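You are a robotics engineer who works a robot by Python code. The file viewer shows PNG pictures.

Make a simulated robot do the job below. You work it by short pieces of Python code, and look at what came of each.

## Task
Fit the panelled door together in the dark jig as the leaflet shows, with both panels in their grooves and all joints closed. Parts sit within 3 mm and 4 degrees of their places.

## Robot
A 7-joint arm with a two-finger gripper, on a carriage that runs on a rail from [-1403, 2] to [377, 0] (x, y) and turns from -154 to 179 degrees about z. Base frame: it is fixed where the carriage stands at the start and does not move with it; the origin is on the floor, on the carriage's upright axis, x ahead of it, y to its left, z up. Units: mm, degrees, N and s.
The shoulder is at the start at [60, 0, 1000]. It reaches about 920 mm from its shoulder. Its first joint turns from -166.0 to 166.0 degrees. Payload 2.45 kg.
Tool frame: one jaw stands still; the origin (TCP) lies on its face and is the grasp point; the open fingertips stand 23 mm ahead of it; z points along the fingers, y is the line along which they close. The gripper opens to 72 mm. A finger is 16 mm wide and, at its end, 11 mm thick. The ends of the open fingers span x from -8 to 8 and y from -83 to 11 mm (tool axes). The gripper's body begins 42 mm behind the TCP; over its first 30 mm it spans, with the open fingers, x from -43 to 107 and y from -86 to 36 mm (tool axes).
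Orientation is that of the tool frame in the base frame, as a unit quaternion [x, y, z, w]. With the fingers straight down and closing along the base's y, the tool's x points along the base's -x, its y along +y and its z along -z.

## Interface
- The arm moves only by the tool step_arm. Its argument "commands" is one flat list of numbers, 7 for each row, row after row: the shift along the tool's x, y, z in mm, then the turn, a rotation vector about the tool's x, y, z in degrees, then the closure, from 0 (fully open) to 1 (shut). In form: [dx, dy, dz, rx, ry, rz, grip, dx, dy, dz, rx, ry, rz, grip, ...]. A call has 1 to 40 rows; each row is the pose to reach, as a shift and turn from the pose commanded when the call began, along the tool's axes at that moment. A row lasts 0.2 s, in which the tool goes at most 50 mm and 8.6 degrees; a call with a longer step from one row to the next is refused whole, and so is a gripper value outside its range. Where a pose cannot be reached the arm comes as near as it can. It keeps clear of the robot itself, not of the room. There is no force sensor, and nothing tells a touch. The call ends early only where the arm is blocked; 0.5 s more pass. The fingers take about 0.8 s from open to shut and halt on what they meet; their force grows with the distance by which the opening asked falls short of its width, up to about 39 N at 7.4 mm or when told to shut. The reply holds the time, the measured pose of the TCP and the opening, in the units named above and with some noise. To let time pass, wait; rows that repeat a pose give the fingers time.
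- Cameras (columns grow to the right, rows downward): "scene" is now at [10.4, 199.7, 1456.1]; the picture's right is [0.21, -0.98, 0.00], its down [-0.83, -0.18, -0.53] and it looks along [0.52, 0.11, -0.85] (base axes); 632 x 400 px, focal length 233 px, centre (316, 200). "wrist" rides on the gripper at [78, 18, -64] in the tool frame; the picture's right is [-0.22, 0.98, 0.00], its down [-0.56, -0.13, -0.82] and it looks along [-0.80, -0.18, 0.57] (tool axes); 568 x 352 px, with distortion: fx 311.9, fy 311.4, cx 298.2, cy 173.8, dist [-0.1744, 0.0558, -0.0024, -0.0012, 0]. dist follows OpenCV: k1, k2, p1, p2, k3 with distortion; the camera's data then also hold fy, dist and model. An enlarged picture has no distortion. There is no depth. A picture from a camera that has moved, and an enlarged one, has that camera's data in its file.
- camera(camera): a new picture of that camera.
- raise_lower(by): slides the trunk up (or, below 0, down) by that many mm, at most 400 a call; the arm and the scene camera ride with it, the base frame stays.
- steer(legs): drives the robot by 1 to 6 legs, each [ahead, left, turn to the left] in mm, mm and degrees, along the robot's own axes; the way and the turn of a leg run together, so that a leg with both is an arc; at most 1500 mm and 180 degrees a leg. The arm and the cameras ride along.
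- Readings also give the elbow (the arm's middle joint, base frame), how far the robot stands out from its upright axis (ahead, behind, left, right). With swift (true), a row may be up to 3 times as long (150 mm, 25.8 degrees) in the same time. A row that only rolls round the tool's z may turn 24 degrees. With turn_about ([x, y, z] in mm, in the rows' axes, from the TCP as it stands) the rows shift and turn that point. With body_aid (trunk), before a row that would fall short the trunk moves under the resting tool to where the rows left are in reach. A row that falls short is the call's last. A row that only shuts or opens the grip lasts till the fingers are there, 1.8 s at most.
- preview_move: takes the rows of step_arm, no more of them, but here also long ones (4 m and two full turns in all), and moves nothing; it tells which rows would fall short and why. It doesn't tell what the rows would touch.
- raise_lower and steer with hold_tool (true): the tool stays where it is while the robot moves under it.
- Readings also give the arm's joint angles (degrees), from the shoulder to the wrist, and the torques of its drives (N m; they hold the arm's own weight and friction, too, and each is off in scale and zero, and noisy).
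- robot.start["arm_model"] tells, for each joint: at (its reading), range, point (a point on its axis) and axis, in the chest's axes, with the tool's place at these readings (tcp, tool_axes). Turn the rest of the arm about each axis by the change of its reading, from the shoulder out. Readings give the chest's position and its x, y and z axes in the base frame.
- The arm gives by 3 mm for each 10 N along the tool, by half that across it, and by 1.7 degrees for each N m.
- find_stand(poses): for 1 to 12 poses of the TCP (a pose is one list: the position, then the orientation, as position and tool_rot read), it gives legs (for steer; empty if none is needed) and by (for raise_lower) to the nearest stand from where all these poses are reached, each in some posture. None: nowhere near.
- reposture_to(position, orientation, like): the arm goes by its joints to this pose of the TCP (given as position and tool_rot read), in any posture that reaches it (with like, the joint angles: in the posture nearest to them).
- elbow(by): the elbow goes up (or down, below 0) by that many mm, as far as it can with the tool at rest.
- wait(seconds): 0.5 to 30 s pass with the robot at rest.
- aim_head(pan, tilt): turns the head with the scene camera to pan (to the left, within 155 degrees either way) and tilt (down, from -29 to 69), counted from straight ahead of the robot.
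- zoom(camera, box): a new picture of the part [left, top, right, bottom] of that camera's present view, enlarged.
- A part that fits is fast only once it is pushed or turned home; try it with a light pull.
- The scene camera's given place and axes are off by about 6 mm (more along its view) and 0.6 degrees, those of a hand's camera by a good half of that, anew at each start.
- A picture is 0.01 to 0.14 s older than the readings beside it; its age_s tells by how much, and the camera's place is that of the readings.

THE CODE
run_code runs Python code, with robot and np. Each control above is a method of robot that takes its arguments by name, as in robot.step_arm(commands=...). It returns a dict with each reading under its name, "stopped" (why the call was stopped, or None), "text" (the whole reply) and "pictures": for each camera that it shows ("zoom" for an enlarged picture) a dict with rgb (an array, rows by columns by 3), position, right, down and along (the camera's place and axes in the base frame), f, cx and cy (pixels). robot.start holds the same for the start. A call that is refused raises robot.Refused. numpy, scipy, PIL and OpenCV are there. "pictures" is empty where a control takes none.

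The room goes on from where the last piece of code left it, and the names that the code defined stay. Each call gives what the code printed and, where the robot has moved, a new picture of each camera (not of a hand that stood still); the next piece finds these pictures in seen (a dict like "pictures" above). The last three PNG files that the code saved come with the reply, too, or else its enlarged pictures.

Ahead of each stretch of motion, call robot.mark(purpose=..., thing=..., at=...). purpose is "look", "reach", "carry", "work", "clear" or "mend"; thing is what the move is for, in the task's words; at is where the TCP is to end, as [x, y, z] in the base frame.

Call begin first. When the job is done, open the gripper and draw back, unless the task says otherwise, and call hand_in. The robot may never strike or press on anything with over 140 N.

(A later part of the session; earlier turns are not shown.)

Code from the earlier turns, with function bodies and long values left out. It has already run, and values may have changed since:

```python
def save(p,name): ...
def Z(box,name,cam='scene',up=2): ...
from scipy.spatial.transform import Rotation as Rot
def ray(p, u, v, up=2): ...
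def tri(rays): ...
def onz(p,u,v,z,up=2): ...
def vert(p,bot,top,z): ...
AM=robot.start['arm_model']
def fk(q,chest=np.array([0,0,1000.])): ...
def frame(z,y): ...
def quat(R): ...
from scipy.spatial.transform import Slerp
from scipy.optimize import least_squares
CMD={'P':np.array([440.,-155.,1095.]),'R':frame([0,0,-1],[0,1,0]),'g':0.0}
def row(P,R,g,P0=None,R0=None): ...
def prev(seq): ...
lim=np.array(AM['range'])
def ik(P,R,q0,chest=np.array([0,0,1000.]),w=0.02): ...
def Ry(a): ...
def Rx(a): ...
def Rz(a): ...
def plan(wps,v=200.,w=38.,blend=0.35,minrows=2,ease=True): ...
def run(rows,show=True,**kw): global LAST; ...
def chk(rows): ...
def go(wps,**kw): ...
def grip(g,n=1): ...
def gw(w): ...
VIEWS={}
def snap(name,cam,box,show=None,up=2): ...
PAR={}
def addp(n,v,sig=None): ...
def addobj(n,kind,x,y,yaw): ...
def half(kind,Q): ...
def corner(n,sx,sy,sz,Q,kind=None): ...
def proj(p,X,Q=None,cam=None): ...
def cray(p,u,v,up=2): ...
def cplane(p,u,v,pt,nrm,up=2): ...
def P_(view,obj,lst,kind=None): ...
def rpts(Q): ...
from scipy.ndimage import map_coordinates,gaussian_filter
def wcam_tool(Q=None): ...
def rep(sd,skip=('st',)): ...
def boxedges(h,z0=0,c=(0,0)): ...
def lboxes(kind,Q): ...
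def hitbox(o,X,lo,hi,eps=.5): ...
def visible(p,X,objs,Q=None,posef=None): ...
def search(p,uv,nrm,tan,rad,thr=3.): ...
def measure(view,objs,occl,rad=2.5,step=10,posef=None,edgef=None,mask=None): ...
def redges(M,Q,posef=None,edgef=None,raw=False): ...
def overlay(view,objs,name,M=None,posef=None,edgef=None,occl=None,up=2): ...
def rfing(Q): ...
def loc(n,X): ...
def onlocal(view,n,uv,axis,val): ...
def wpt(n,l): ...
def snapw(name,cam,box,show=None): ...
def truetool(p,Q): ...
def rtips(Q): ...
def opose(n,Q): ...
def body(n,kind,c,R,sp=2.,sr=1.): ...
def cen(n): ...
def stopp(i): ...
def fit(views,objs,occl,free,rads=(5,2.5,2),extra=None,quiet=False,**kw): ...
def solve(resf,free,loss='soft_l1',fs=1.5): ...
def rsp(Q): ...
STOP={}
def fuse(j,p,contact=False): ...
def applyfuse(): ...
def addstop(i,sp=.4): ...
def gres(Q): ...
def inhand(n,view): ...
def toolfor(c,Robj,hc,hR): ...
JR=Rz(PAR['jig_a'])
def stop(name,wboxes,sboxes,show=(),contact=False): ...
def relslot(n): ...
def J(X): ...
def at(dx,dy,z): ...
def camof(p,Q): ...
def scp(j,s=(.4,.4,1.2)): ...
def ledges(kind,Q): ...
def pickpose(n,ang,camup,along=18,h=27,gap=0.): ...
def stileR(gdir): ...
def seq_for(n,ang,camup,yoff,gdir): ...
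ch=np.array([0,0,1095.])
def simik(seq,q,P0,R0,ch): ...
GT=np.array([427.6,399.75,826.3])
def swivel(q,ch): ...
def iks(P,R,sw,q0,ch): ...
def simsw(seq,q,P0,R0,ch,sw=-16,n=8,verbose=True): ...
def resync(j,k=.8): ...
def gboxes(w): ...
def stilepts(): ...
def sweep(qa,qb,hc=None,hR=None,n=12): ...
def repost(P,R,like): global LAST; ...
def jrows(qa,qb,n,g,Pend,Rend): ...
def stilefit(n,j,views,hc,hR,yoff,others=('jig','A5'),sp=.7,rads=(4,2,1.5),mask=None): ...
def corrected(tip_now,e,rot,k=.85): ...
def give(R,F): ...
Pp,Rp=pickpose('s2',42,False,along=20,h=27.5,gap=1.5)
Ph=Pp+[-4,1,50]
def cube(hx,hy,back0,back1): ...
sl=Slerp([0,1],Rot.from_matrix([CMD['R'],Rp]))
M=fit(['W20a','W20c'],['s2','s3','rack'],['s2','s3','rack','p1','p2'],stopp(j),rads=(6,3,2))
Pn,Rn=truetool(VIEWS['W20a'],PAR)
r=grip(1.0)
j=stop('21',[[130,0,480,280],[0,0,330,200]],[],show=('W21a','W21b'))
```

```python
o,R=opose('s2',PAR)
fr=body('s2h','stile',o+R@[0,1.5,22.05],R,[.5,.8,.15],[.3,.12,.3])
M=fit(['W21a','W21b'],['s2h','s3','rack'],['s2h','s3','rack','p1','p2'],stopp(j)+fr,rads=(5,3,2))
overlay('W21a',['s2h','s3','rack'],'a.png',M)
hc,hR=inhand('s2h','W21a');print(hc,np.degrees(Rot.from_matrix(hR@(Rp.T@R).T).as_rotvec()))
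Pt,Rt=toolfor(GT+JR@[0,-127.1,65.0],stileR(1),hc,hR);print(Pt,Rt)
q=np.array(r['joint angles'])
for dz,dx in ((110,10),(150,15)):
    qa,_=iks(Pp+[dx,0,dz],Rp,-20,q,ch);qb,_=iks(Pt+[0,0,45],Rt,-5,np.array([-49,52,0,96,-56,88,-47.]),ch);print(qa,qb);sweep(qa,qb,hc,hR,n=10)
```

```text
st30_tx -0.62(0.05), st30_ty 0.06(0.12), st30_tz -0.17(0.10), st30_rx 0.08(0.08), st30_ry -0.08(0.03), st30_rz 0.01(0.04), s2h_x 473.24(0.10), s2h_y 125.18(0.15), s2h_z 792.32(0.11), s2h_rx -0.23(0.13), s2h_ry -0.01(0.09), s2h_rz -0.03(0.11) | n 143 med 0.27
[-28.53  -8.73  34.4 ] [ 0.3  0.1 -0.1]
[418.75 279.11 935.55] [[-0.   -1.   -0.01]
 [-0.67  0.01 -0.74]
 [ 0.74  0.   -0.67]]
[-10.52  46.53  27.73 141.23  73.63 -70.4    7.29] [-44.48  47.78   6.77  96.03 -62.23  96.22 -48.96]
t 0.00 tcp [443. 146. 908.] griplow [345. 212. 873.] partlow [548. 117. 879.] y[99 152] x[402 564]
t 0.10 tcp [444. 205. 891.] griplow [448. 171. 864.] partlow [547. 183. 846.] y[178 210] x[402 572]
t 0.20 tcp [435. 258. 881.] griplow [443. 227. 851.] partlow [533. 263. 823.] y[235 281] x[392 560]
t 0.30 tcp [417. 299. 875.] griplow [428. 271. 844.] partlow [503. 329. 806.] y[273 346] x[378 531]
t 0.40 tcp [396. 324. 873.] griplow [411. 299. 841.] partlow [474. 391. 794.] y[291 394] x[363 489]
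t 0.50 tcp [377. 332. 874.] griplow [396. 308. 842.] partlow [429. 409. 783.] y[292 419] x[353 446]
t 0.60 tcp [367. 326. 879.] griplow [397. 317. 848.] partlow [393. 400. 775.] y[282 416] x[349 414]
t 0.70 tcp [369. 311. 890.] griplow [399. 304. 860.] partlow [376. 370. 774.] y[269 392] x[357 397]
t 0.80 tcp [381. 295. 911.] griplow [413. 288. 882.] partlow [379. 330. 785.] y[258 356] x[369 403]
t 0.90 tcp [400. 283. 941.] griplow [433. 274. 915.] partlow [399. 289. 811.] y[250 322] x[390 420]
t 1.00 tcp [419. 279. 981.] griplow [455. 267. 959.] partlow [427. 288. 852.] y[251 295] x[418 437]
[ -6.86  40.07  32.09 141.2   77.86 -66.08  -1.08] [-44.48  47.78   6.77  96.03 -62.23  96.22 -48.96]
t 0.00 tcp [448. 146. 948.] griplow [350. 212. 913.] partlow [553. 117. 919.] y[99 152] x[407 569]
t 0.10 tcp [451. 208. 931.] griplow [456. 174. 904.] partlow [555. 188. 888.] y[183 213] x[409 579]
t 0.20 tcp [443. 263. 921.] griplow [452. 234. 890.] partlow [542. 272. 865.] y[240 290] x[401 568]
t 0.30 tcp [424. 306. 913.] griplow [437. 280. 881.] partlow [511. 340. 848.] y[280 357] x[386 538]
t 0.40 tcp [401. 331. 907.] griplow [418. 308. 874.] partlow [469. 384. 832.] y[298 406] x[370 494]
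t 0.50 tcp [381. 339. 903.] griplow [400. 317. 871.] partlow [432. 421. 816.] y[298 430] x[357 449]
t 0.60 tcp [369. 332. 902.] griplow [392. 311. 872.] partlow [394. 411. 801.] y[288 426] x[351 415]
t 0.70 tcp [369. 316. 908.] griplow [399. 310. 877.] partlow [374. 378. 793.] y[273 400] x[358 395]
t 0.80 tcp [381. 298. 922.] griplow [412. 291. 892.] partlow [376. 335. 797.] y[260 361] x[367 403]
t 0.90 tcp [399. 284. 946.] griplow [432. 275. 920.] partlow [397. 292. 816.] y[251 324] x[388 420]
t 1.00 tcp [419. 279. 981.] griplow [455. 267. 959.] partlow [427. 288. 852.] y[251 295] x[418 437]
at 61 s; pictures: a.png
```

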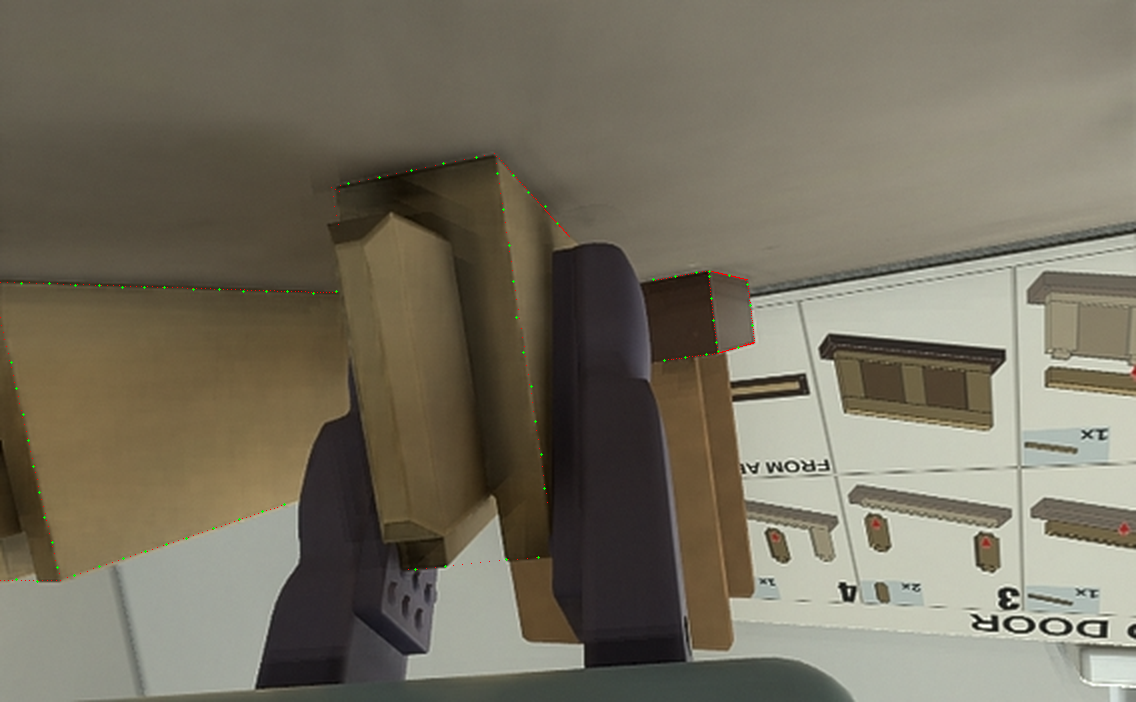

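```python
def jac(q,ch):
    P,R,pts=fk(q,ch);Jm=np.zeros((6,7));Racc=np.eye(3)
    for i in range(7):
        a=np.array(AM['axis'][i]);a/=np.linalg.norm(a);aw=Racc@a
        Jm[:3,i]=np.cross(aw,P-pts[i])/300;Jm[3:,i]=aw
        Racc=Racc@Rot.from_rotvec(a*np.radians(q[i]-AM['at'][i])).as_matrix()
    return P,R,Jm
def follow(rows,q,ch,W=np.ones(7),pull=0.,lam=.02,sub=3):
    q=q.copy();P0,R0,_=fk(q,ch);emax=0;Qs=[]
    for P,R,*_ in rows:
        sl=Slerp([0,1],Rot.from_matrix([R0,R]))
        for t in np.linspace(0,1,sub+1)[1:]:
            Pd=P0+(P-P0)*t;Rd=sl(t).as_matrix()
            for it in range(6):
                p,r_,Jm=jac(q,ch);e=np.r_[(Pd-p)/300,Rot.from_matrix(Rd@r_.T).as_rotvec()]
                Wi=np.diag(1/W);Ji=Wi@Jm.T@np.linalg.inv(Jm@Wi@Jm.T+lam**2*np.eye(6));dq=np.degrees(Ji@e)
                if it==0 and pull:
                    n=np.linalg.svd(Jm)[2][-1];ds=swivel(q+n*.1,ch)-swivel(q,ch)
                    dq+=n*np.clip(pull*(-16-swivel(q,ch))*ds/.1,-2,2)
                q=np.clip(q+dq,lim[:,0],lim[:,1])
        p,r_,_=fk(q,ch);emax=max(emax,np.linalg.norm(p-P));P0,R0=P,R;Qs.append(q.copy())
    Qs=np.array(Qs);mg=np.minimum(Qs-lim[:,0],lim[:,1]-Qs).min(0)
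    return 'end %s sw %.0f err %.1f margin %.0f(j%d) maxstep %.0f'%(q.round(),swivel(q,ch),emax,mg.min(),mg.argmin()+1,abs(np.diff(Qs,axis=0)).max())
def variants(rows,q):
    for W,pull in [(np.ones(7),0),(np.ones(7),.05),(np.array([3,3,3,3,1,1,1.]),0),(np.array([3,3,3,3,1,1,1.]),.1)]: print('   ',follow(rows,q,ch,W,pull))
def lowest(rows,hc,hR): 
    return [tuple((lambda X:X[X[:,2].argmin()].round().astype(int).tolist())(P+(hc+stilepts()@hR.T)@R.T)) for P,R,g in rows[::3]]
sl=Slerp([0,1],Rot.from_matrix([Rp,Rt]))
rowsA=plan([(Pp+[5,0,60],Rp,1,130),(Pp+[15,40,150],sl(.25).as_matrix(),1),(Pt+[5,-15,65],sl(.85).as_matrix(),1),(Pt+[0,0,42],Rt,1)]+[(Pt,Rt,1)])
print('direct',chk(rowsA));variants(rowsA,q)
def wristarc(qa,qb,Pfun,n,sw=lambda t:-16,shape=lambda t:(t,t,t)):
    out=[];qq=qa.copy()
    for k in range(1,n+1):
        u=k/n;t=.5*u+.5*(3*u*u-2*u**3);w=qa[4:]+(qb[4:]-qa[4:])*np.array(shape(t))
        s_=least_squares(lambda x:np.r_[fk(np.r_[x,w],ch)[0]-Pfun(t),swivel(np.r_[x,w],ch)-sw(t)],qq[:4]);qq=np.r_[s_.x,w]
        out.append((Pfun(t),fk(qq,ch)[1],1))
    return out
Pl=Pp+[12,5,90];qa,_=iks(Pl,Rp,-20,q,ch);qb,_=iks(Pt+[0,0,42],Rt,-10,np.array([-49,52,0,96,-56,88,-47.]),ch)
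Pf=lambda t:Pl+(Pt+[0,0,42]-Pl)*t+np.array([10,0,55])*np.sin(np.pi*t)
rowsB=plan([(Pl,Rp,1)],v=150)[:-1]+wristarc(qa,qb,Pf,24,lambda t:-20+10*t)
print('arc',chk(rowsB),sum(np.degrees(Rot.from_matrix(a[1].T@b[1]).magnitude()) for a,b in zip(rowsB,rowsB[1:])),max(np.degrees(Rot.from_matrix(a[1].T@b[1]).magnitude()) for a,b in zip(rowsB,rowsB[1:])));variants(rowsB,q);print(lowest(rowsB,hc,hR))
```

```text
direct every row is in reach
    end [ -23.   61.   41.   96.  164. -114. -142.] sw -35 err 7.7 margin 0(j5) maxstep 19
    end [ -25.   59.   38.   96.  164. -111. -145.] sw -32 err 8.4 margin 0(j5) maxstep 19
    end [ -25.   59.   38.   96.  164. -111. -145.] sw -32 err 8.8 margin 0(j5) maxstep 19
    end [ -28.   58.   33.   96.  164. -107. -150.] sw -27 err 10.6 margin 0(j5) maxstep 19
arc every row is in reach 157.06719048698383 9.241564935249112
    end [-54.  48.  -7.  96. -53.  91. -54.] sw 5 err 0.0 margin 6(j4) maxstep 10
    end [-49.  48.   0.  96. -58.  93. -51.] sw -0 err 0.0 margin 6(j4) maxstep 10
    end [-36.  50.  20.  96. -72. 103. -45.] sw -15 err 0.0 margin 6(j4) maxstep 9
    end [-35.  50.  22.  96. -73. 104. -44.] sw -17 err 0.0 margin 6(j4) maxstep 9
[(539, 117, 774), (546, 120, 826), (546, 111, 861), (547, 141, 872), (544, 185, 890), (530, 234, 908), (510, 294, 909), (468, 308, 889), (439, 293, 865), (428, 270, 852)]
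at 61 s; pictures: scene, wrist
```

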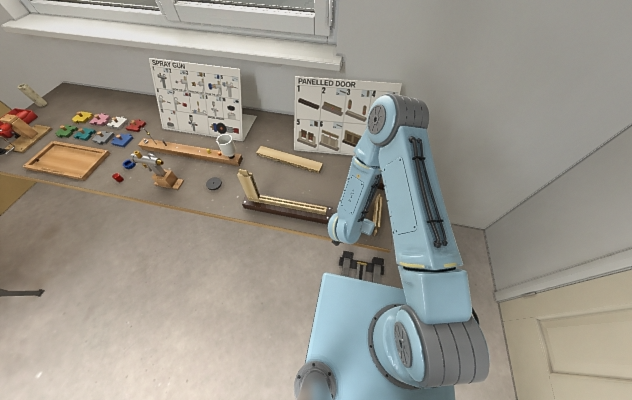

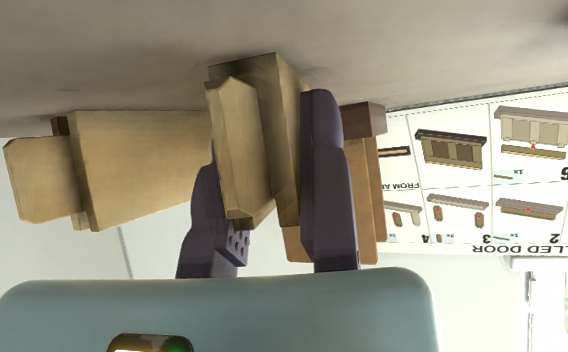

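```python
robot.mark(purpose='carry',thing='right outer upright',at=list(map(float,Pt)))
rowsB=plan([(Pl,Rp,1)],v=150,blend=.25)[:-1]+wristarc(qa,qb,Pf,28,lambda t:-20+10*t)
rowsB[-1]=(Pt+[0,0,42],Rt,1)
print(len(rowsB),max(np.degrees(Rot.from_matrix(a[1].T@b[1]).magnitude()) for a,b in zip(rowsB,rowsB[1:])))
r=run(rowsB);print(r['text'].split('elbow')[1][:300])
j=stop('22',[[130,0,480,280]],[[285,150,355,228],[300,190,342,226],[240,175,345,235]],show=('W22a','G22a','G22b'))
```

```text
33 7.930335186264792
t 68.2 pos [417.8 279.4 977.9] err [-0.95  0.29  0.35] rot err [-0.45 -0.33  0.14] w 17.9 
 q [-53.7, 48.2, -6.8, 96.0, -53.0, 90.8, -53.4] tq [-0.01, -22.47, -1.45, -5.39, -0.59, 0.82, 0.01] stopped None
: [258.6, 263.0, 1336.1]
joints allow a turn about the tool's z of: [350.0, -130.0]
trunk travel left (down, up): [-578.0, 12.0]
robot x, y, heading: [-0.1, 2.7, -0.0]
stands out: [588.0, 1613.0, 474.0, 219.0]
chest position: [0.2, 0.2, 1095.4]
chest axes: [[1.0, 0.0, 0.0], [0.0, 1.0, -0.0001], [0.0
at 68 s; pictures: scene, wrist, a.png, b.png, c.png
```

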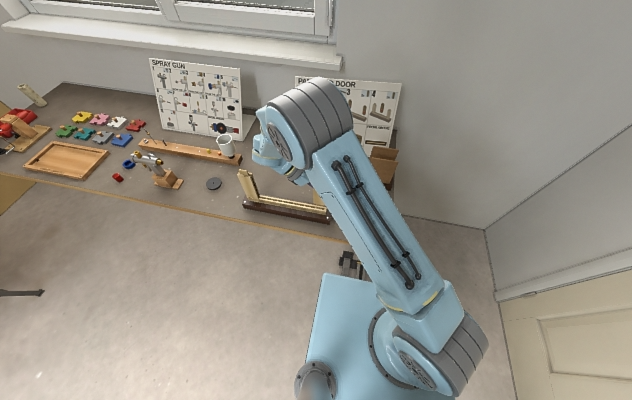

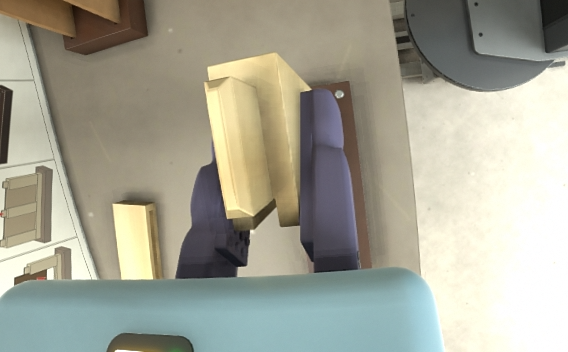

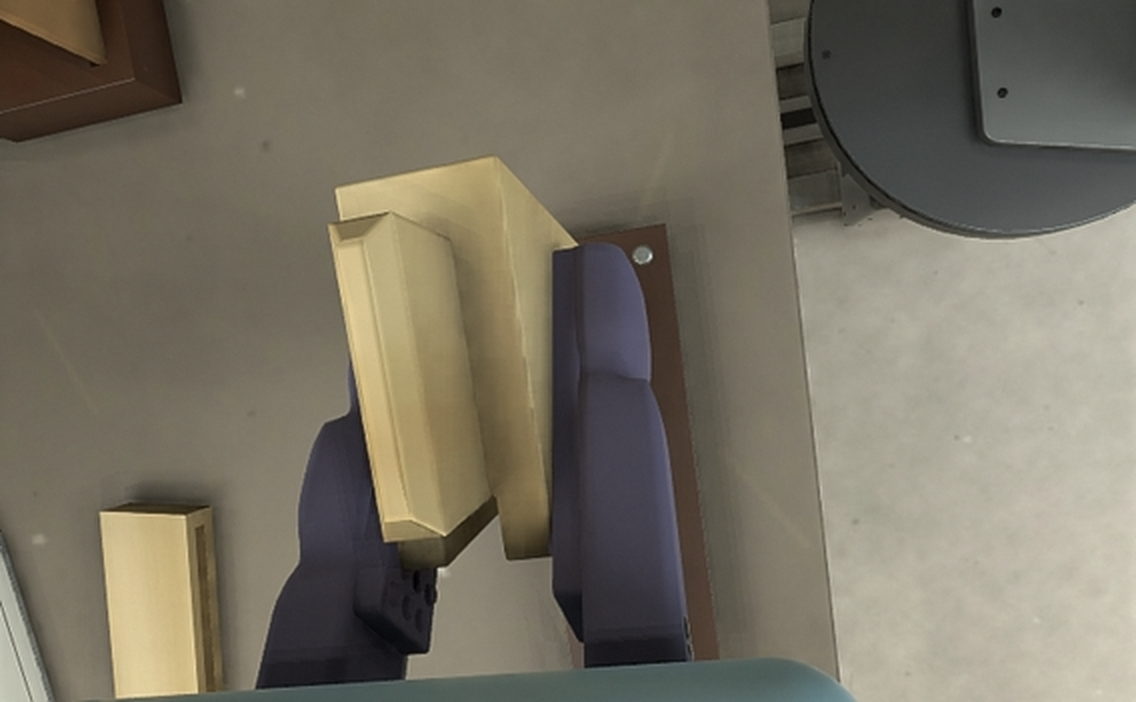

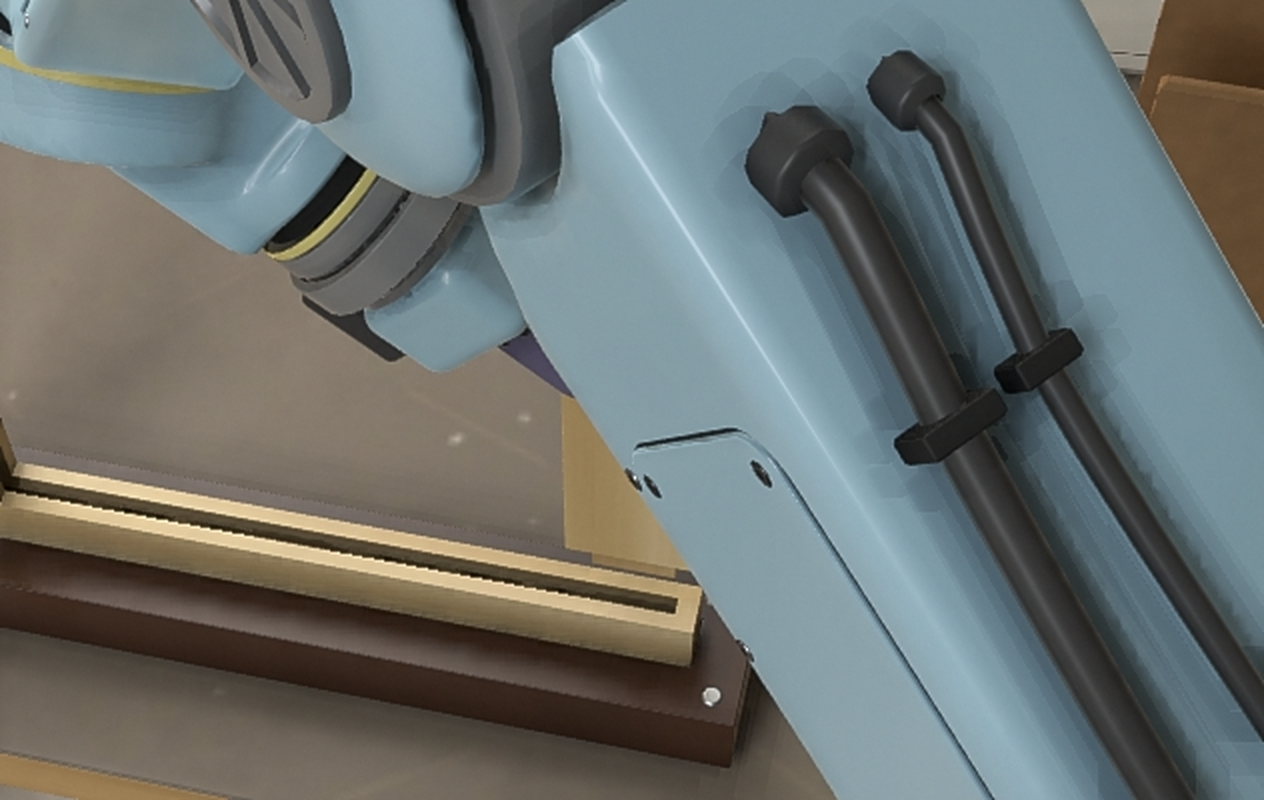

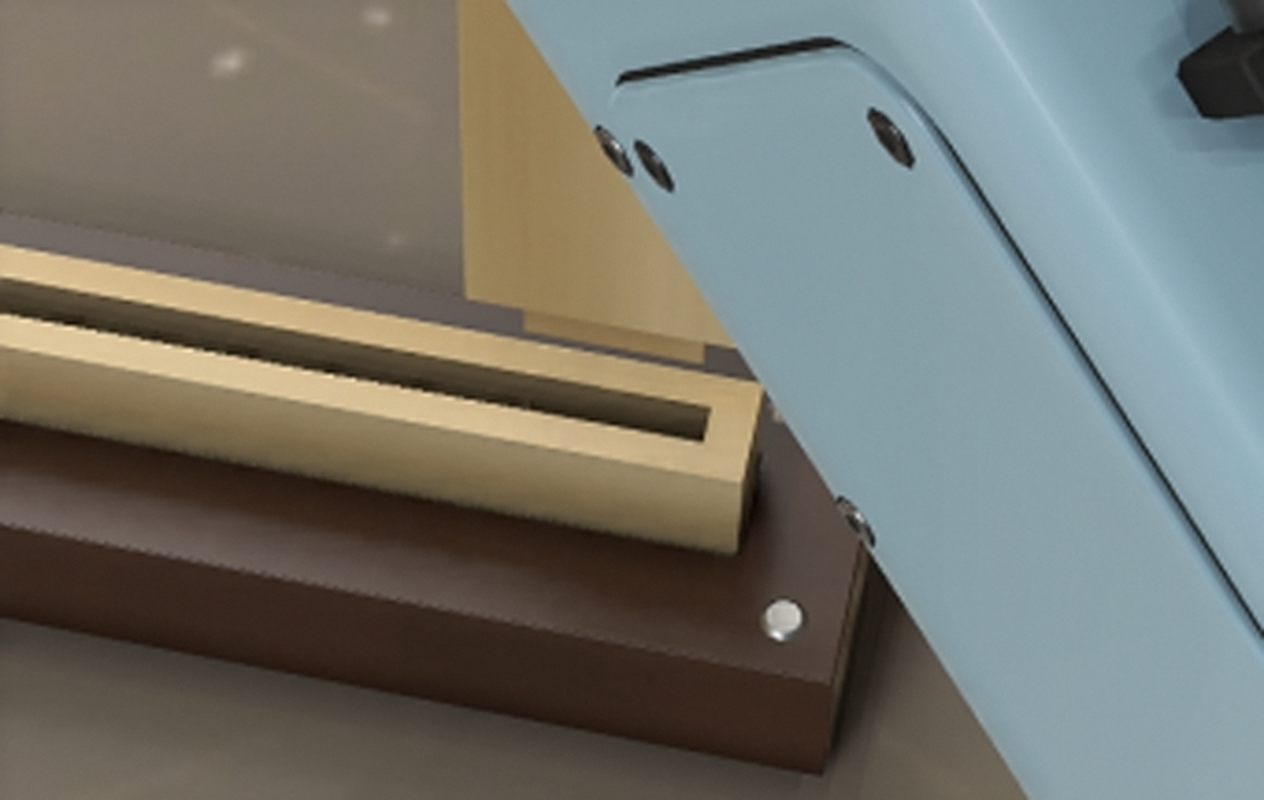

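```python
from scipy.ndimage import binary_dilation
_measure0=measure
def measure(view,objs,occl,rad=2.5,step=10,posef=None,edgef=None,mask=None):
    p=VIEWS[view]
    if 'arm' not in p:
        a=gaussian_filter(p['rgb'].astype(float),(1,1,0));p['arm']=binary_dilation(a[...,2]>a[...,0]+14,iterations=6) if p['cam']=='scene' else np.zeros(a.shape[:2],bool)
    H,W=p['arm'].shape
    def mk(uv):
        u=np.clip(np.nan_to_num(uv[:,0]),0,W-1).astype(int);v=np.clip(np.nan_to_num(uv[:,1]),0,H-1).astype(int)
        return ~p['arm'][v,u]&(mask(uv) if mask else True)
    return _measure0(view,objs,occl,rad,step,posef,edgef,mk)
def heldfit(n,kind,j,views,hc,hR,others,occl=(),rads=(4,2,1.5),sh=.3,sr=.2,**kw):
    P,R=STOP[j];fr=body(n,kind,P+R@hc,R@hR,5,3)
    def link(Q):
        P_,R_=truetool(VIEWS[views[0]],Q);c=np.array([Q[n+'_'+k] for k in 'xyz'])
        return np.r_[(R_.T@(c-P_)-hc)/sh,np.degrees(Rot.from_matrix(R_.T@opose(n,Q)[1]@hR.T).as_rotvec())/sr]
    return fit(views,[n]+list(others),[n]+list(others)+list(occl),fr+scp(j)+stopp(j),rads=rads,extra=link,**kw)
def stilerep(n,yoff,gdir):
    c=cen(n);Rs=opose(n,PAR)[1];tip=c+Rs@[84,0,0]
    e=JR.T@(tip-GT)-[0,yoff,0];rot=np.degrees(Rot.from_matrix(Rs@stileR(gdir).T).as_rotvec());print('tip',e,'rot',rot);return tip,e,rot
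P,R=STOP[j];print('prior tip',JR.T@(P+R@(hc+hR@[84,0,0])-GT))
M=heldfit('s2p','stile',j,['W22a','G22a','G22b'],hc,hR,['jig','A5','B','rack'],occl=['p1','p2'])
tip,e,rot=stilerep('s2p',-127.1,1)
overlay('G22b',['s2p','jig','A5'],'a.png',M);overlay('W22a',['s2p','jig','A5','B','rack'],'b.png',M)
print('tenon edges',[JR.T@(cplane('G22b',*q_,GT-[3,0,0],[1,0,0])-GT) for q_ in [(524,318),(704,350)]],'groove end',JR.T@(cplane('G22b',703,441,GT,[0,0,1])-GT))
```

```text
prior tip [   0.31 -127.62   23.21]
s2p_x 426.87(0.10), s2p_y 273.64(0.07), s2p_z 933.54(0.21), s2p_rx 0.11(0.09), s2p_ry -0.03(0.12), s2p_rz -0.14(0.10), sc31_x -0.07(0.24), sc31_y 0.02(0.04), sc31_z 0.66(0.43), st31_tx -0.23(0.17), st31_ty 0.85(0.14), st31_tz 0.32(0.21), st31_rx -0.08(0.03), st31_ry -0.01(0.05), st31_rz -0.09(0.03) | n 708 med 0.20
tip [ 0.01  0.7  23.24] rot [-0.2  -0.33 -0.  ]
tenon edges [array([  -2.77, -112.27,   28.38]), array([  -2.71, -141.29,   28.69])] groove end [  -2.44 -141.98    0.  ]
at 68 s; pictures: a.png, b.png
```

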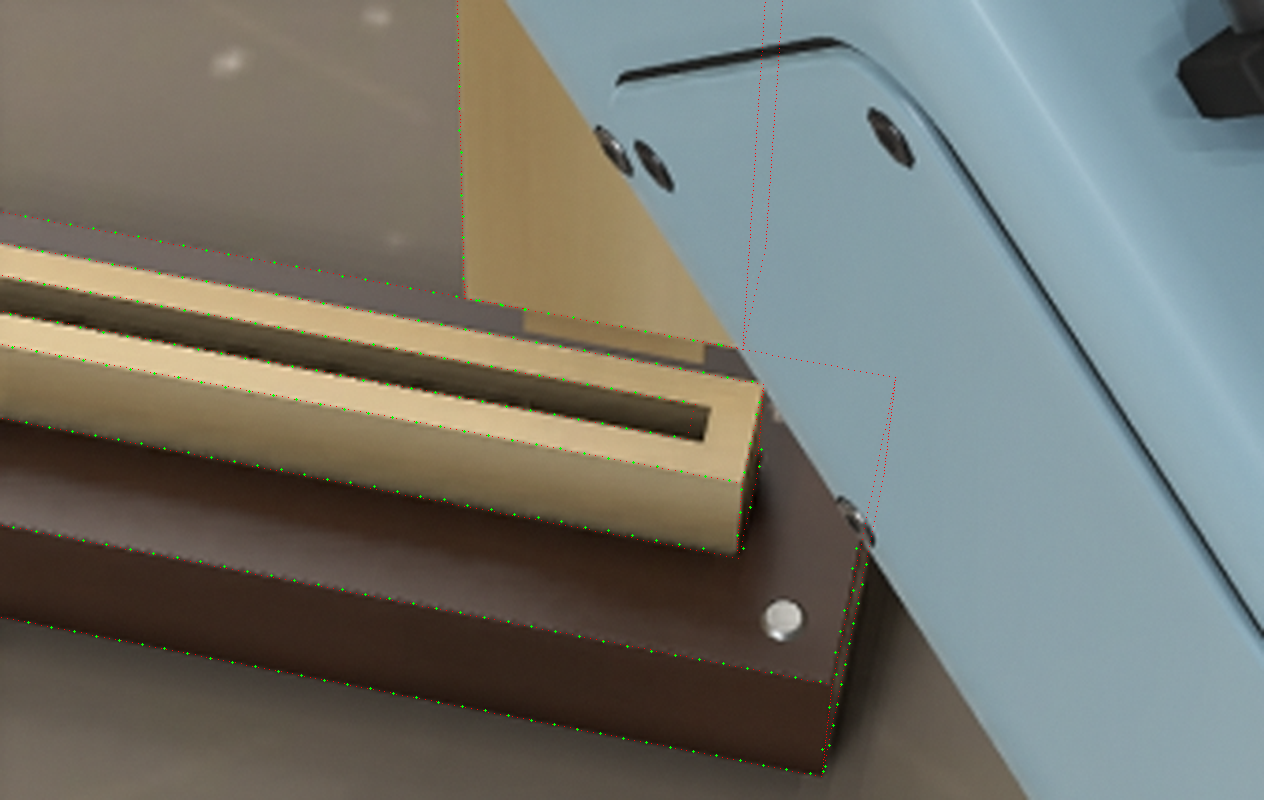

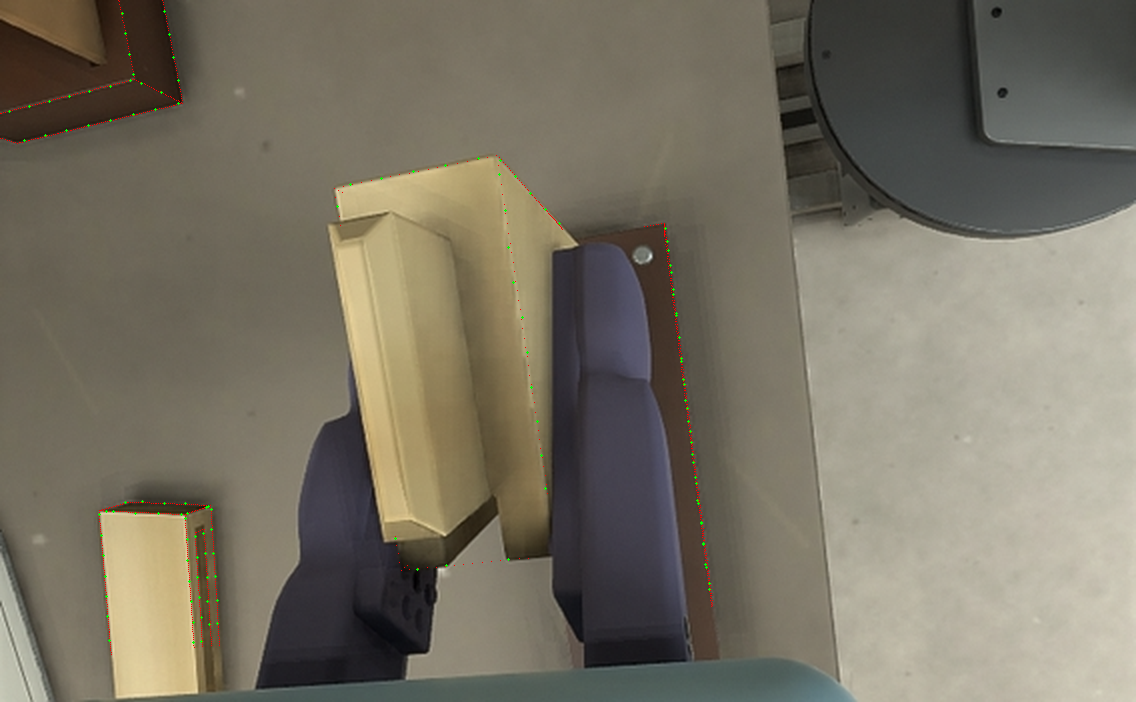

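```python
P1,R1=corrected(tip,np.array([e[0],.45,e[2]]),rot,.7);Pseat=P1-[0,0,e[2]+19];print(Pseat)
def insert(Pseat,R1,thing,first=13,F=20):
    r=go([(Pseat+[0,0,27],R1,1,45),(Pseat+[0,0,first],R1,1,18)],blend=.15)
    if r['position'][2]-CMD['P'][2]>2.2: print('RESISTANCE');return r
    robot.mark(purpose='work',thing=thing,at=list(map(float,Pseat)))
    r=go([(Pseat+[0,0,6],R1,1,18)],blend=.1)
    if r['position'][2]-CMD['P'][2]>2.2: print('RESISTANCE');return r
    return go([(Pseat+[0,0,1],R1,1,15),(Pseat+give(R1,[0,0,-F]),R1,1,10)],blend=.1)
r=insert(Pseat,R1,'right outer upright')
j=stop('23',[[130,0,480,280]],[[285,150,355,228],[300,190,342,226]],show=('G23b',),contact=True)
```

```text
[419.25 278.35 935.35]
t 70.1 pos [419.2 278.5 948.7] err [-0.05  0.15  0.35] rot err [-0.15 -0.12  0.12] w 17.9 
 q [-52.9, 51.0, -6.0, 96.1, -51.8, 87.3, -50.8] tq [0.29, -22.12, -1.05, -4.37, -0.44, 0.76, 0.02] stopped None
t 71.0 pos [419.7 277.  940.9] err [ 0.45 -1.35 -0.45] rot err [-0.15 -0.12  0.12] w 17.9 
 q [-52.8, 51.8, -5.9, 96.1, -51.6, 86.5, -50.1] tq [0.05, -21.93, -1.08, -4.47, -0.37, 0.69, 0.04] stopped None
t 72.4 pos [419.2 276.9 937.1] err [-0.03  0.04  6.1 ] rot err [-0.22 -0.26  0.01] w 17.4 
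 q [-52.8, 52.5, -5.9, 95.8, -51.5, 86.1, -49.6] tq [0.15, -16.41, -0.25, -3.25, 0.24, -0.9, 0.08] stopped None
at 72 s; pictures: scene, wrist, a.png
```

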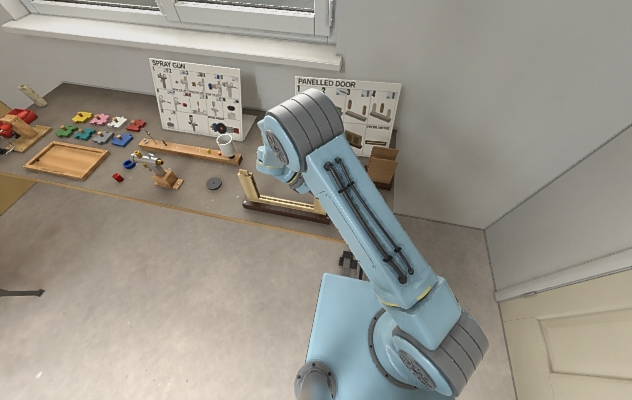

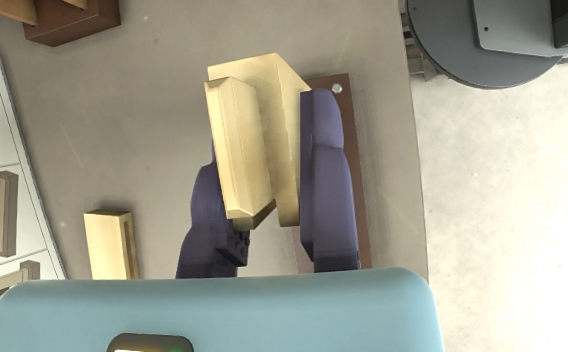

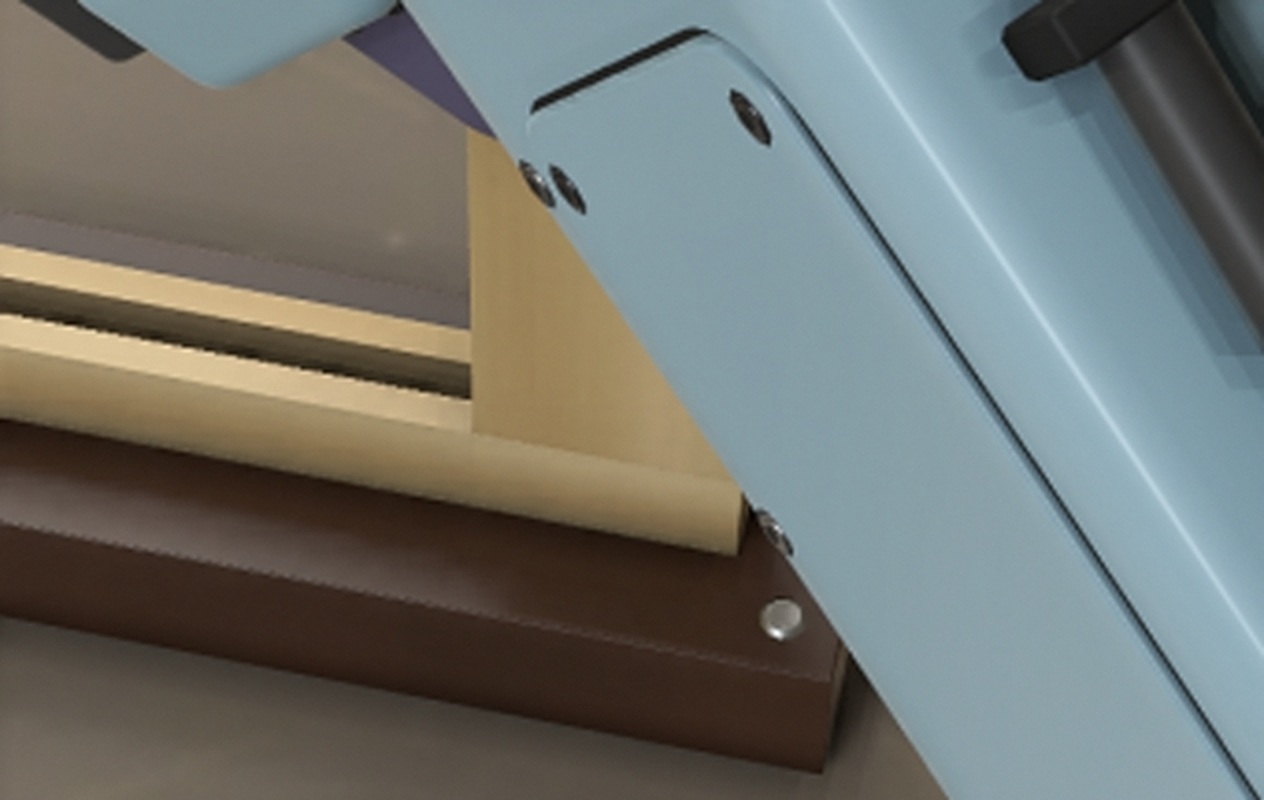

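```python
q=np.array(r['joint angles']);PsR=Pseat.copy();RsR=R1
Pp,Rp=pickpose('s3',45,False,along=19,h=27.5,gap=1.5);Ph=Pp+[30,1,50]
Pu=PsR+[-3,4,75]
qa,_=iks(Pu,RsR,5,q,ch);qb,_=iks(Ph,Rp,-10,np.array([-10,60,10,137,67,-81,24.]),ch);print(qa,qb)
def Pf(t):
    return Pu+(Ph-Pu)*np.array([t,t,t**2.2])+np.array([45,0,22])*np.sin(np.pi*t)
arc=[(P,R,gw(27)) for P,R,g in wristarc(qa,qb,Pf,28,lambda t:5-15*t)];arc[-1]=(Ph,Rp,gw(27))
up=[(PsR+[-3,0,z],RsR,gw(28)) for z in (4,18,40,62)]
print(max(np.degrees(Rot.from_matrix(a[1].T@b[1]).magnitude()) for a,b in zip(arc,arc[1:])))
variants(up+arc+[(Pp,Rp,0)],q);print(chk(up+arc+[(Pp,Rp,0)]))
def boxpts(lo,hi,n=5): return np.array([[x,y,z] for x in np.linspace(lo[0],hi[0],n) for y in np.linspace(lo[1],hi[1],2*n) for z in np.linspace(lo[2],hi[2],n)])
GPD=np.r_[boxpts((-21,-86,-75),(21,36,-42)),boxpts((-43,-32,-90),(-20,15,-45)),boxpts((-8,0,-42),(8,14,23)),boxpts((-8,-42,-42),(8,-28,23)),cube(14,14,1,27),
  np.array([[r_*np.cos(a),r_*np.sin(a),z] for r_,z in((36,-75),(36,-95),(36,-112),(48,-130),(65,-160),(70,-190)) for a in np.linspace(0,6.28,24)])]
def dbox(X,lo,hi): return np.linalg.norm(np.maximum(0,np.maximum(np.array(lo)-X,X-np.array(hi))),axis=1).min()
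OBST=dict(right=[((418,250.5,826),(437,295,956.3)),((424,258,956),(431,287.5,975.3))],left=[((418,505,826),(437,549,956.3)),((424,512,956),(431,541.5,975.3))],rail=[((418,250,770),(437,550,826.3)),((398,230,770),(457,570,805))],panels=[((610,26,770),(685,124,921)),((602,15,770),(692,135,800))],table=[((350,0,700),(900,1200,770.3))])
def clear(rows,hc=None,hR=None,pts=None,keys=None):
    X0=GPD if hc is None else np.r_[GPD,hc+(boxpts((-65,-9.3,-22),(65,9.3,22)).tolist()+stilepts().tolist() if pts is None else pts)@hR.T]
    for k,bs in OBST.items():
        if keys is None or k in keys: print('  ',k,[int(min(dbox(P+X0@R.T,*b) for b in bs)) for P,R,*_ in rows])
clear(arc+[(Pp,Rp,0)])
```

```text
[-54.02  44.86  -7.07  95.52 -53.85  95.04 -57.36] [ -6.12  56.47  11.04 145.41  39.71 -80.39  18.96]
6.981630215382827
    end [-10.  67.   8. 146.  43. -94.  29.] sw -9 err 0.0 margin 1(j4) maxstep 14
    end [-13.  67.   5. 146.  42. -92.  33.] sw -5 err 0.0 margin 1(j4) maxstep 14
    end [ -1.  69.  16. 146.  46. -97.  22.] sw -18 err 0.0 margin 1(j4) maxstep 14
    end [ -9.  67.   9. 146.  43. -94.  28.] sw -10 err 0.0 margin 1(j4) maxstep 14
every row is in reach
   right [15, 15, 16, 16, 17, 20, 24, 30, 37, 45, 53, 59, 65, 72, 78, 86, 89, 92, 95, 98, 103, 109, 115, 121, 126, 129, 129, 129, 139]
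   left [128, 142, 157, 175, 194, 213, 225, 237, 250, 262, 275, 287, 296, 304, 312, 320, 328, 335, 342, 349, 356, 363, 366, 366, 367, 368, 369, 370, 378]
   rail [163, 164, 164, 165, 166, 166, 166, 166, 167, 167, 167, 166, 164, 161, 158, 155, 152, 149, 146, 141, 138, 135, 133, 132, 129, 127, 127, 128, 120]
   panels [214, 208, 202, 195, 188, 180, 172, 164, 155, 146, 138, 130, 121, 113, 106, 101, 99, 98, 100, 103, 108, 112, 117, 121, 125, 129, 132, 131, 156]
   table [219, 220, 220, 221, 222, 222, 222, 222, 221, 220, 216, 212, 207, 201, 193, 185, 176, 166, 154, 142, 130, 117, 105, 93, 81, 69, 58, 49, 5]
at 72 s; pictures: scene, wrist
```

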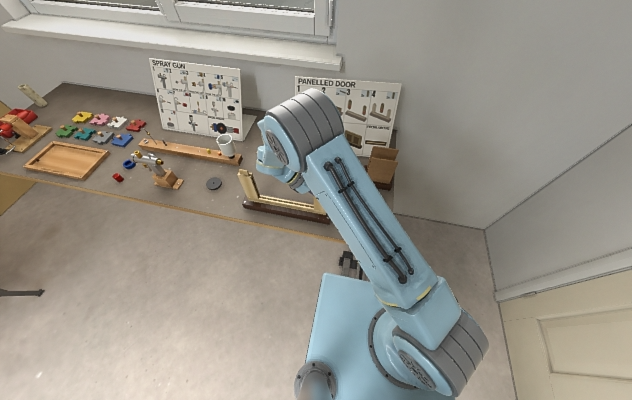

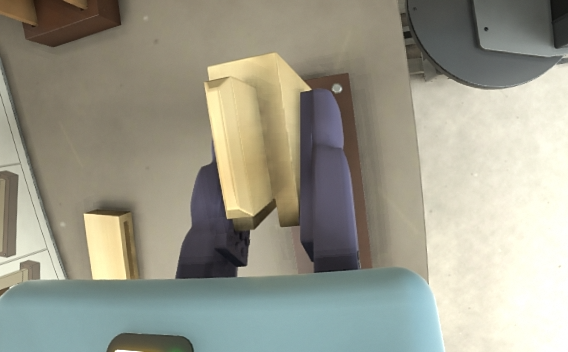

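```python
Pp,Rp=pickpose('s3',43,False,along=21,h=27.5,gap=1.8);Ph=Pp+[32,0,50];Pu=PsR+[-3,4,80]
qa,_=iks(Pu,RsR,5,q,ch);qb,_=iks(Ph,Rp,-10,np.array([-10,60,10,137,67,-81,24.]),ch);print(qb,iks(Pp,Rp,-10,qb,ch)[0])
arc=[(P,R,gw(27)) for P,R,g in wristarc(qa,qb,Pf,26,lambda t:5-15*t)];arc[-1]=(Ph,Rp,gw(27))
robot.mark(purpose='clear',thing='right outer upright',at=list(map(float,Pu)))
Ps=PsR+[0,0,.6]
r=run([(Ps,RsR,1),(Ps,RsR,gw(28)),(Ps+[-1.5,0,.3],RsR,gw(28))]+[(PsR+[-3,0,z],RsR,gw(28)) for z in (4,18,42,64)])
robot.mark(purpose='reach',thing='middle upright',at=list(map(float,Pp)))
r=run([(Pu+[0,-2,-4],RsR,gw(28))]+arc);print(r['text'].split('elbow')[1][:300])
j=stop('24',[[130,0,480,280],[0,0,330,200]],[[228,155,345,235]],show=('W24a','G24a'))
```

```text
[ -5.37  55.32  11.31 144.4   38.1  -75.29  16.11] [ -8.34  66.08   9.18 145.14  41.55 -89.25  25.72]
t 74.5 pos [414.8 278.1 999.5] err [-1.45 -0.25  0.15] rot err [-0.15 -0.27  0.19] w 27.5 
 q [-53.7, 45.5, -6.7, 96.8, -53.5, 92.9, -55.3] tq [-0.06, -21.06, -1.23, -5.55, -0.55, 0.79, 0.02] stopped None
t 80.3 pos [458.2  75.3 849.2] err [0.91 0.01 1.42] rot err [-0.09  0.08  0.16] w 27.5 
 q [-6.8, 54.7, 9.6, 144.3, 37.0, -74.2, 17.1] tq [0.31, -17.26, 0.65, 1.08, -0.12, -0.4, -0.23] stopped None
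: [410.2, 49.0, 1295.3]
joints allow a turn about the tool's z of: [220.0, -310.0]
trunk travel left (down, up): [-578.0, 12.0]
robot x, y, heading: [-0.1, 2.7, -0.0]
stands out: [588.0, 1613.0, 231.0, 219.0]
chest position: [0.2, -0.7, 1094.0]
chest axes: [[1.0, 0.0, 0.0001], [0.0, 1.0, 0.0001], [-
at 80 s; pictures: scene, wrist, a.png, b.png
```

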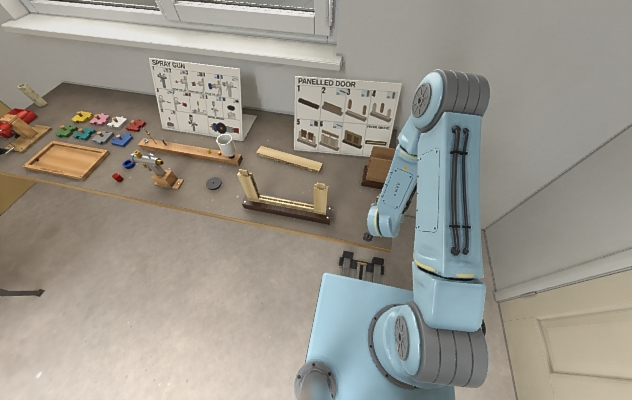

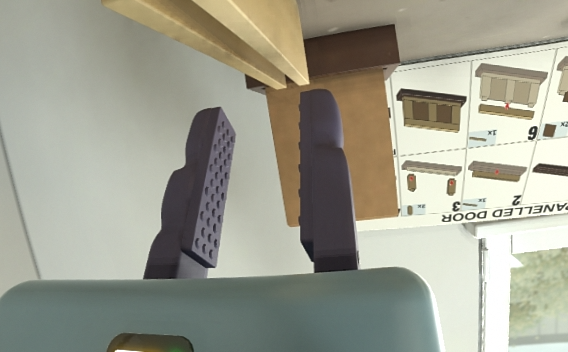

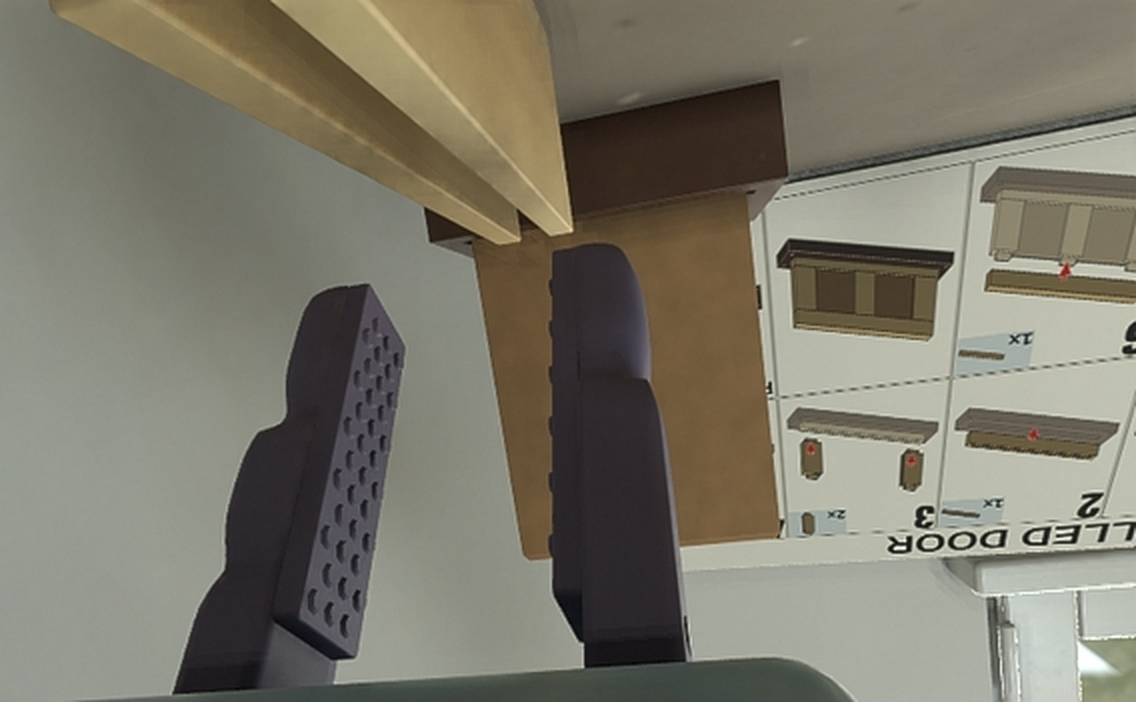

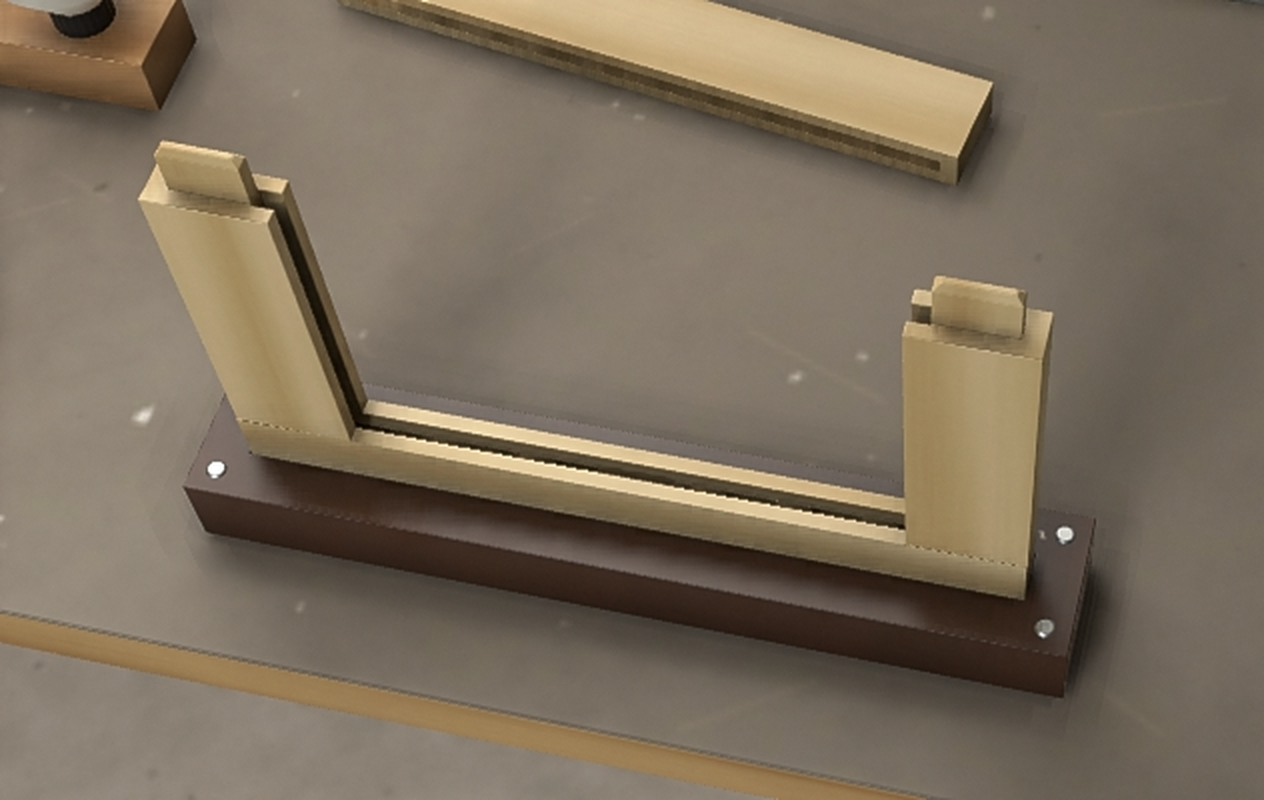

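```python
frL=body('L','stile',GT+JR@[0,127.1,65],stileR(-1),[.6,.6,.2],.5);frR=body('Rr','stile',GT+JR@[0,-127.1,65],stileR(1),[.6,.6,.2],.5)
M=fit(['G24a'],['L','Rr','jig','A5'],['L','Rr','jig','A5'],frL+frR+scp(j),rads=(3,2,1.5))
stilerep('L',127.1,-1);stilerep('Rr',-127.1,1)
M=fit(['W24a','W24b'],['s3','rack'],['s3','rack','p1','p2'],stopp(j),rads=(6,3,2))
Pn,Rn=truetool(VIEWS['W24a'],PAR);print('true-cmd',Pn-CMD['P'],np.degrees(Rot.from_matrix(Rn@CMD['R'].T).as_rotvec()),'in s3',loc('s3',Pn))
if np.linalg.norm(Pn-CMD['P'])<1.6:
    r=go([(Pp+[4,0,9],Rp,gw(27)),(Pp,Rp,gw(27),40)],v=70,blend=.2);print(r['text'].split('elbow')[1][:200])
    if np.linalg.norm(np.array(r['position'])-CMD['P'])<2.5:
        r=grip(1.0)
        j=stop('25',[[130,0,480,280],[0,0,330,200]],[],show=('W25a',))
```

```text
L_x 427.93(0.17), L_y 527.29(0.18), L_z 891.38(0.19), L_rx 0.14(0.11), L_ry -0.12(0.10), L_rz -0.06(0.24), Rr_x 427.53(0.16), Rr_y 272.21(0.10), Rr_z 891.36(0.19), Rr_rx 0.14(0.09), Rr_ry -0.04(0.09), Rr_rz 0.14(0.27), sc36_x 0.47(0.16), sc36_y 0.18(0.07), sc36_z -0.04(0.28) | n 400 med 0.31
tip [  0.26   0.64 -18.92] rot [ 0.14 -0.12 -0.06]
tip [  0.24  -0.24 -18.94] rot [ 0.14 -0.04  0.14]
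st36_tx 0.14(0.09), st36_ty -0.10(0.05), st36_tz 0.01(0.05), st36_rx 0.16(0.05), st36_ry -0.14(0.02), st36_rz 0.07(0.03) | n 158 med 0.16
true-cmd [ 0.68 -0.1   0.82] [ 0.07 -0.12  0.21] in s3 [-11.38  11.33  78.32]
t 82.1 pos [426.8  74.6 797.8] err [ 1.51 -0.69  0.02] rot err [0.02 0.18 0.21] w 27.5 
 q [-8.1, 65.7, 9.2, 145.1, 41.1, -88.7, 25.2] tq [-0.49, -18.1, 1.14, 3.02, 0.12, -0.45, -0.2] stopped None
: [441.4, 59.1, 1227.5]
joints allow a turn about the tool's z of: [210.0, -270.0]
trunk travel left (down, up): [-578.0, 12.0]
robot x, y, heading: [-0.1, 2.7, -0.0]
stands out: [588.0, 1613.0, 231.0
t 82.9 pos [426.8  74.6 797.9] err [ 1.51 -0.69  0.12] rot err [0.02 0.18 0.21] w 17.3 
 q [-8.1, 65.7, 9.2, 145.1, 41.1, -88.7, 25.1] tq [-0.51, -18.67, 1.07, 2.87, 0.02, -0.3, -0.22] stopped None
at 83 s; pictures: scene, wrist, a.png
```

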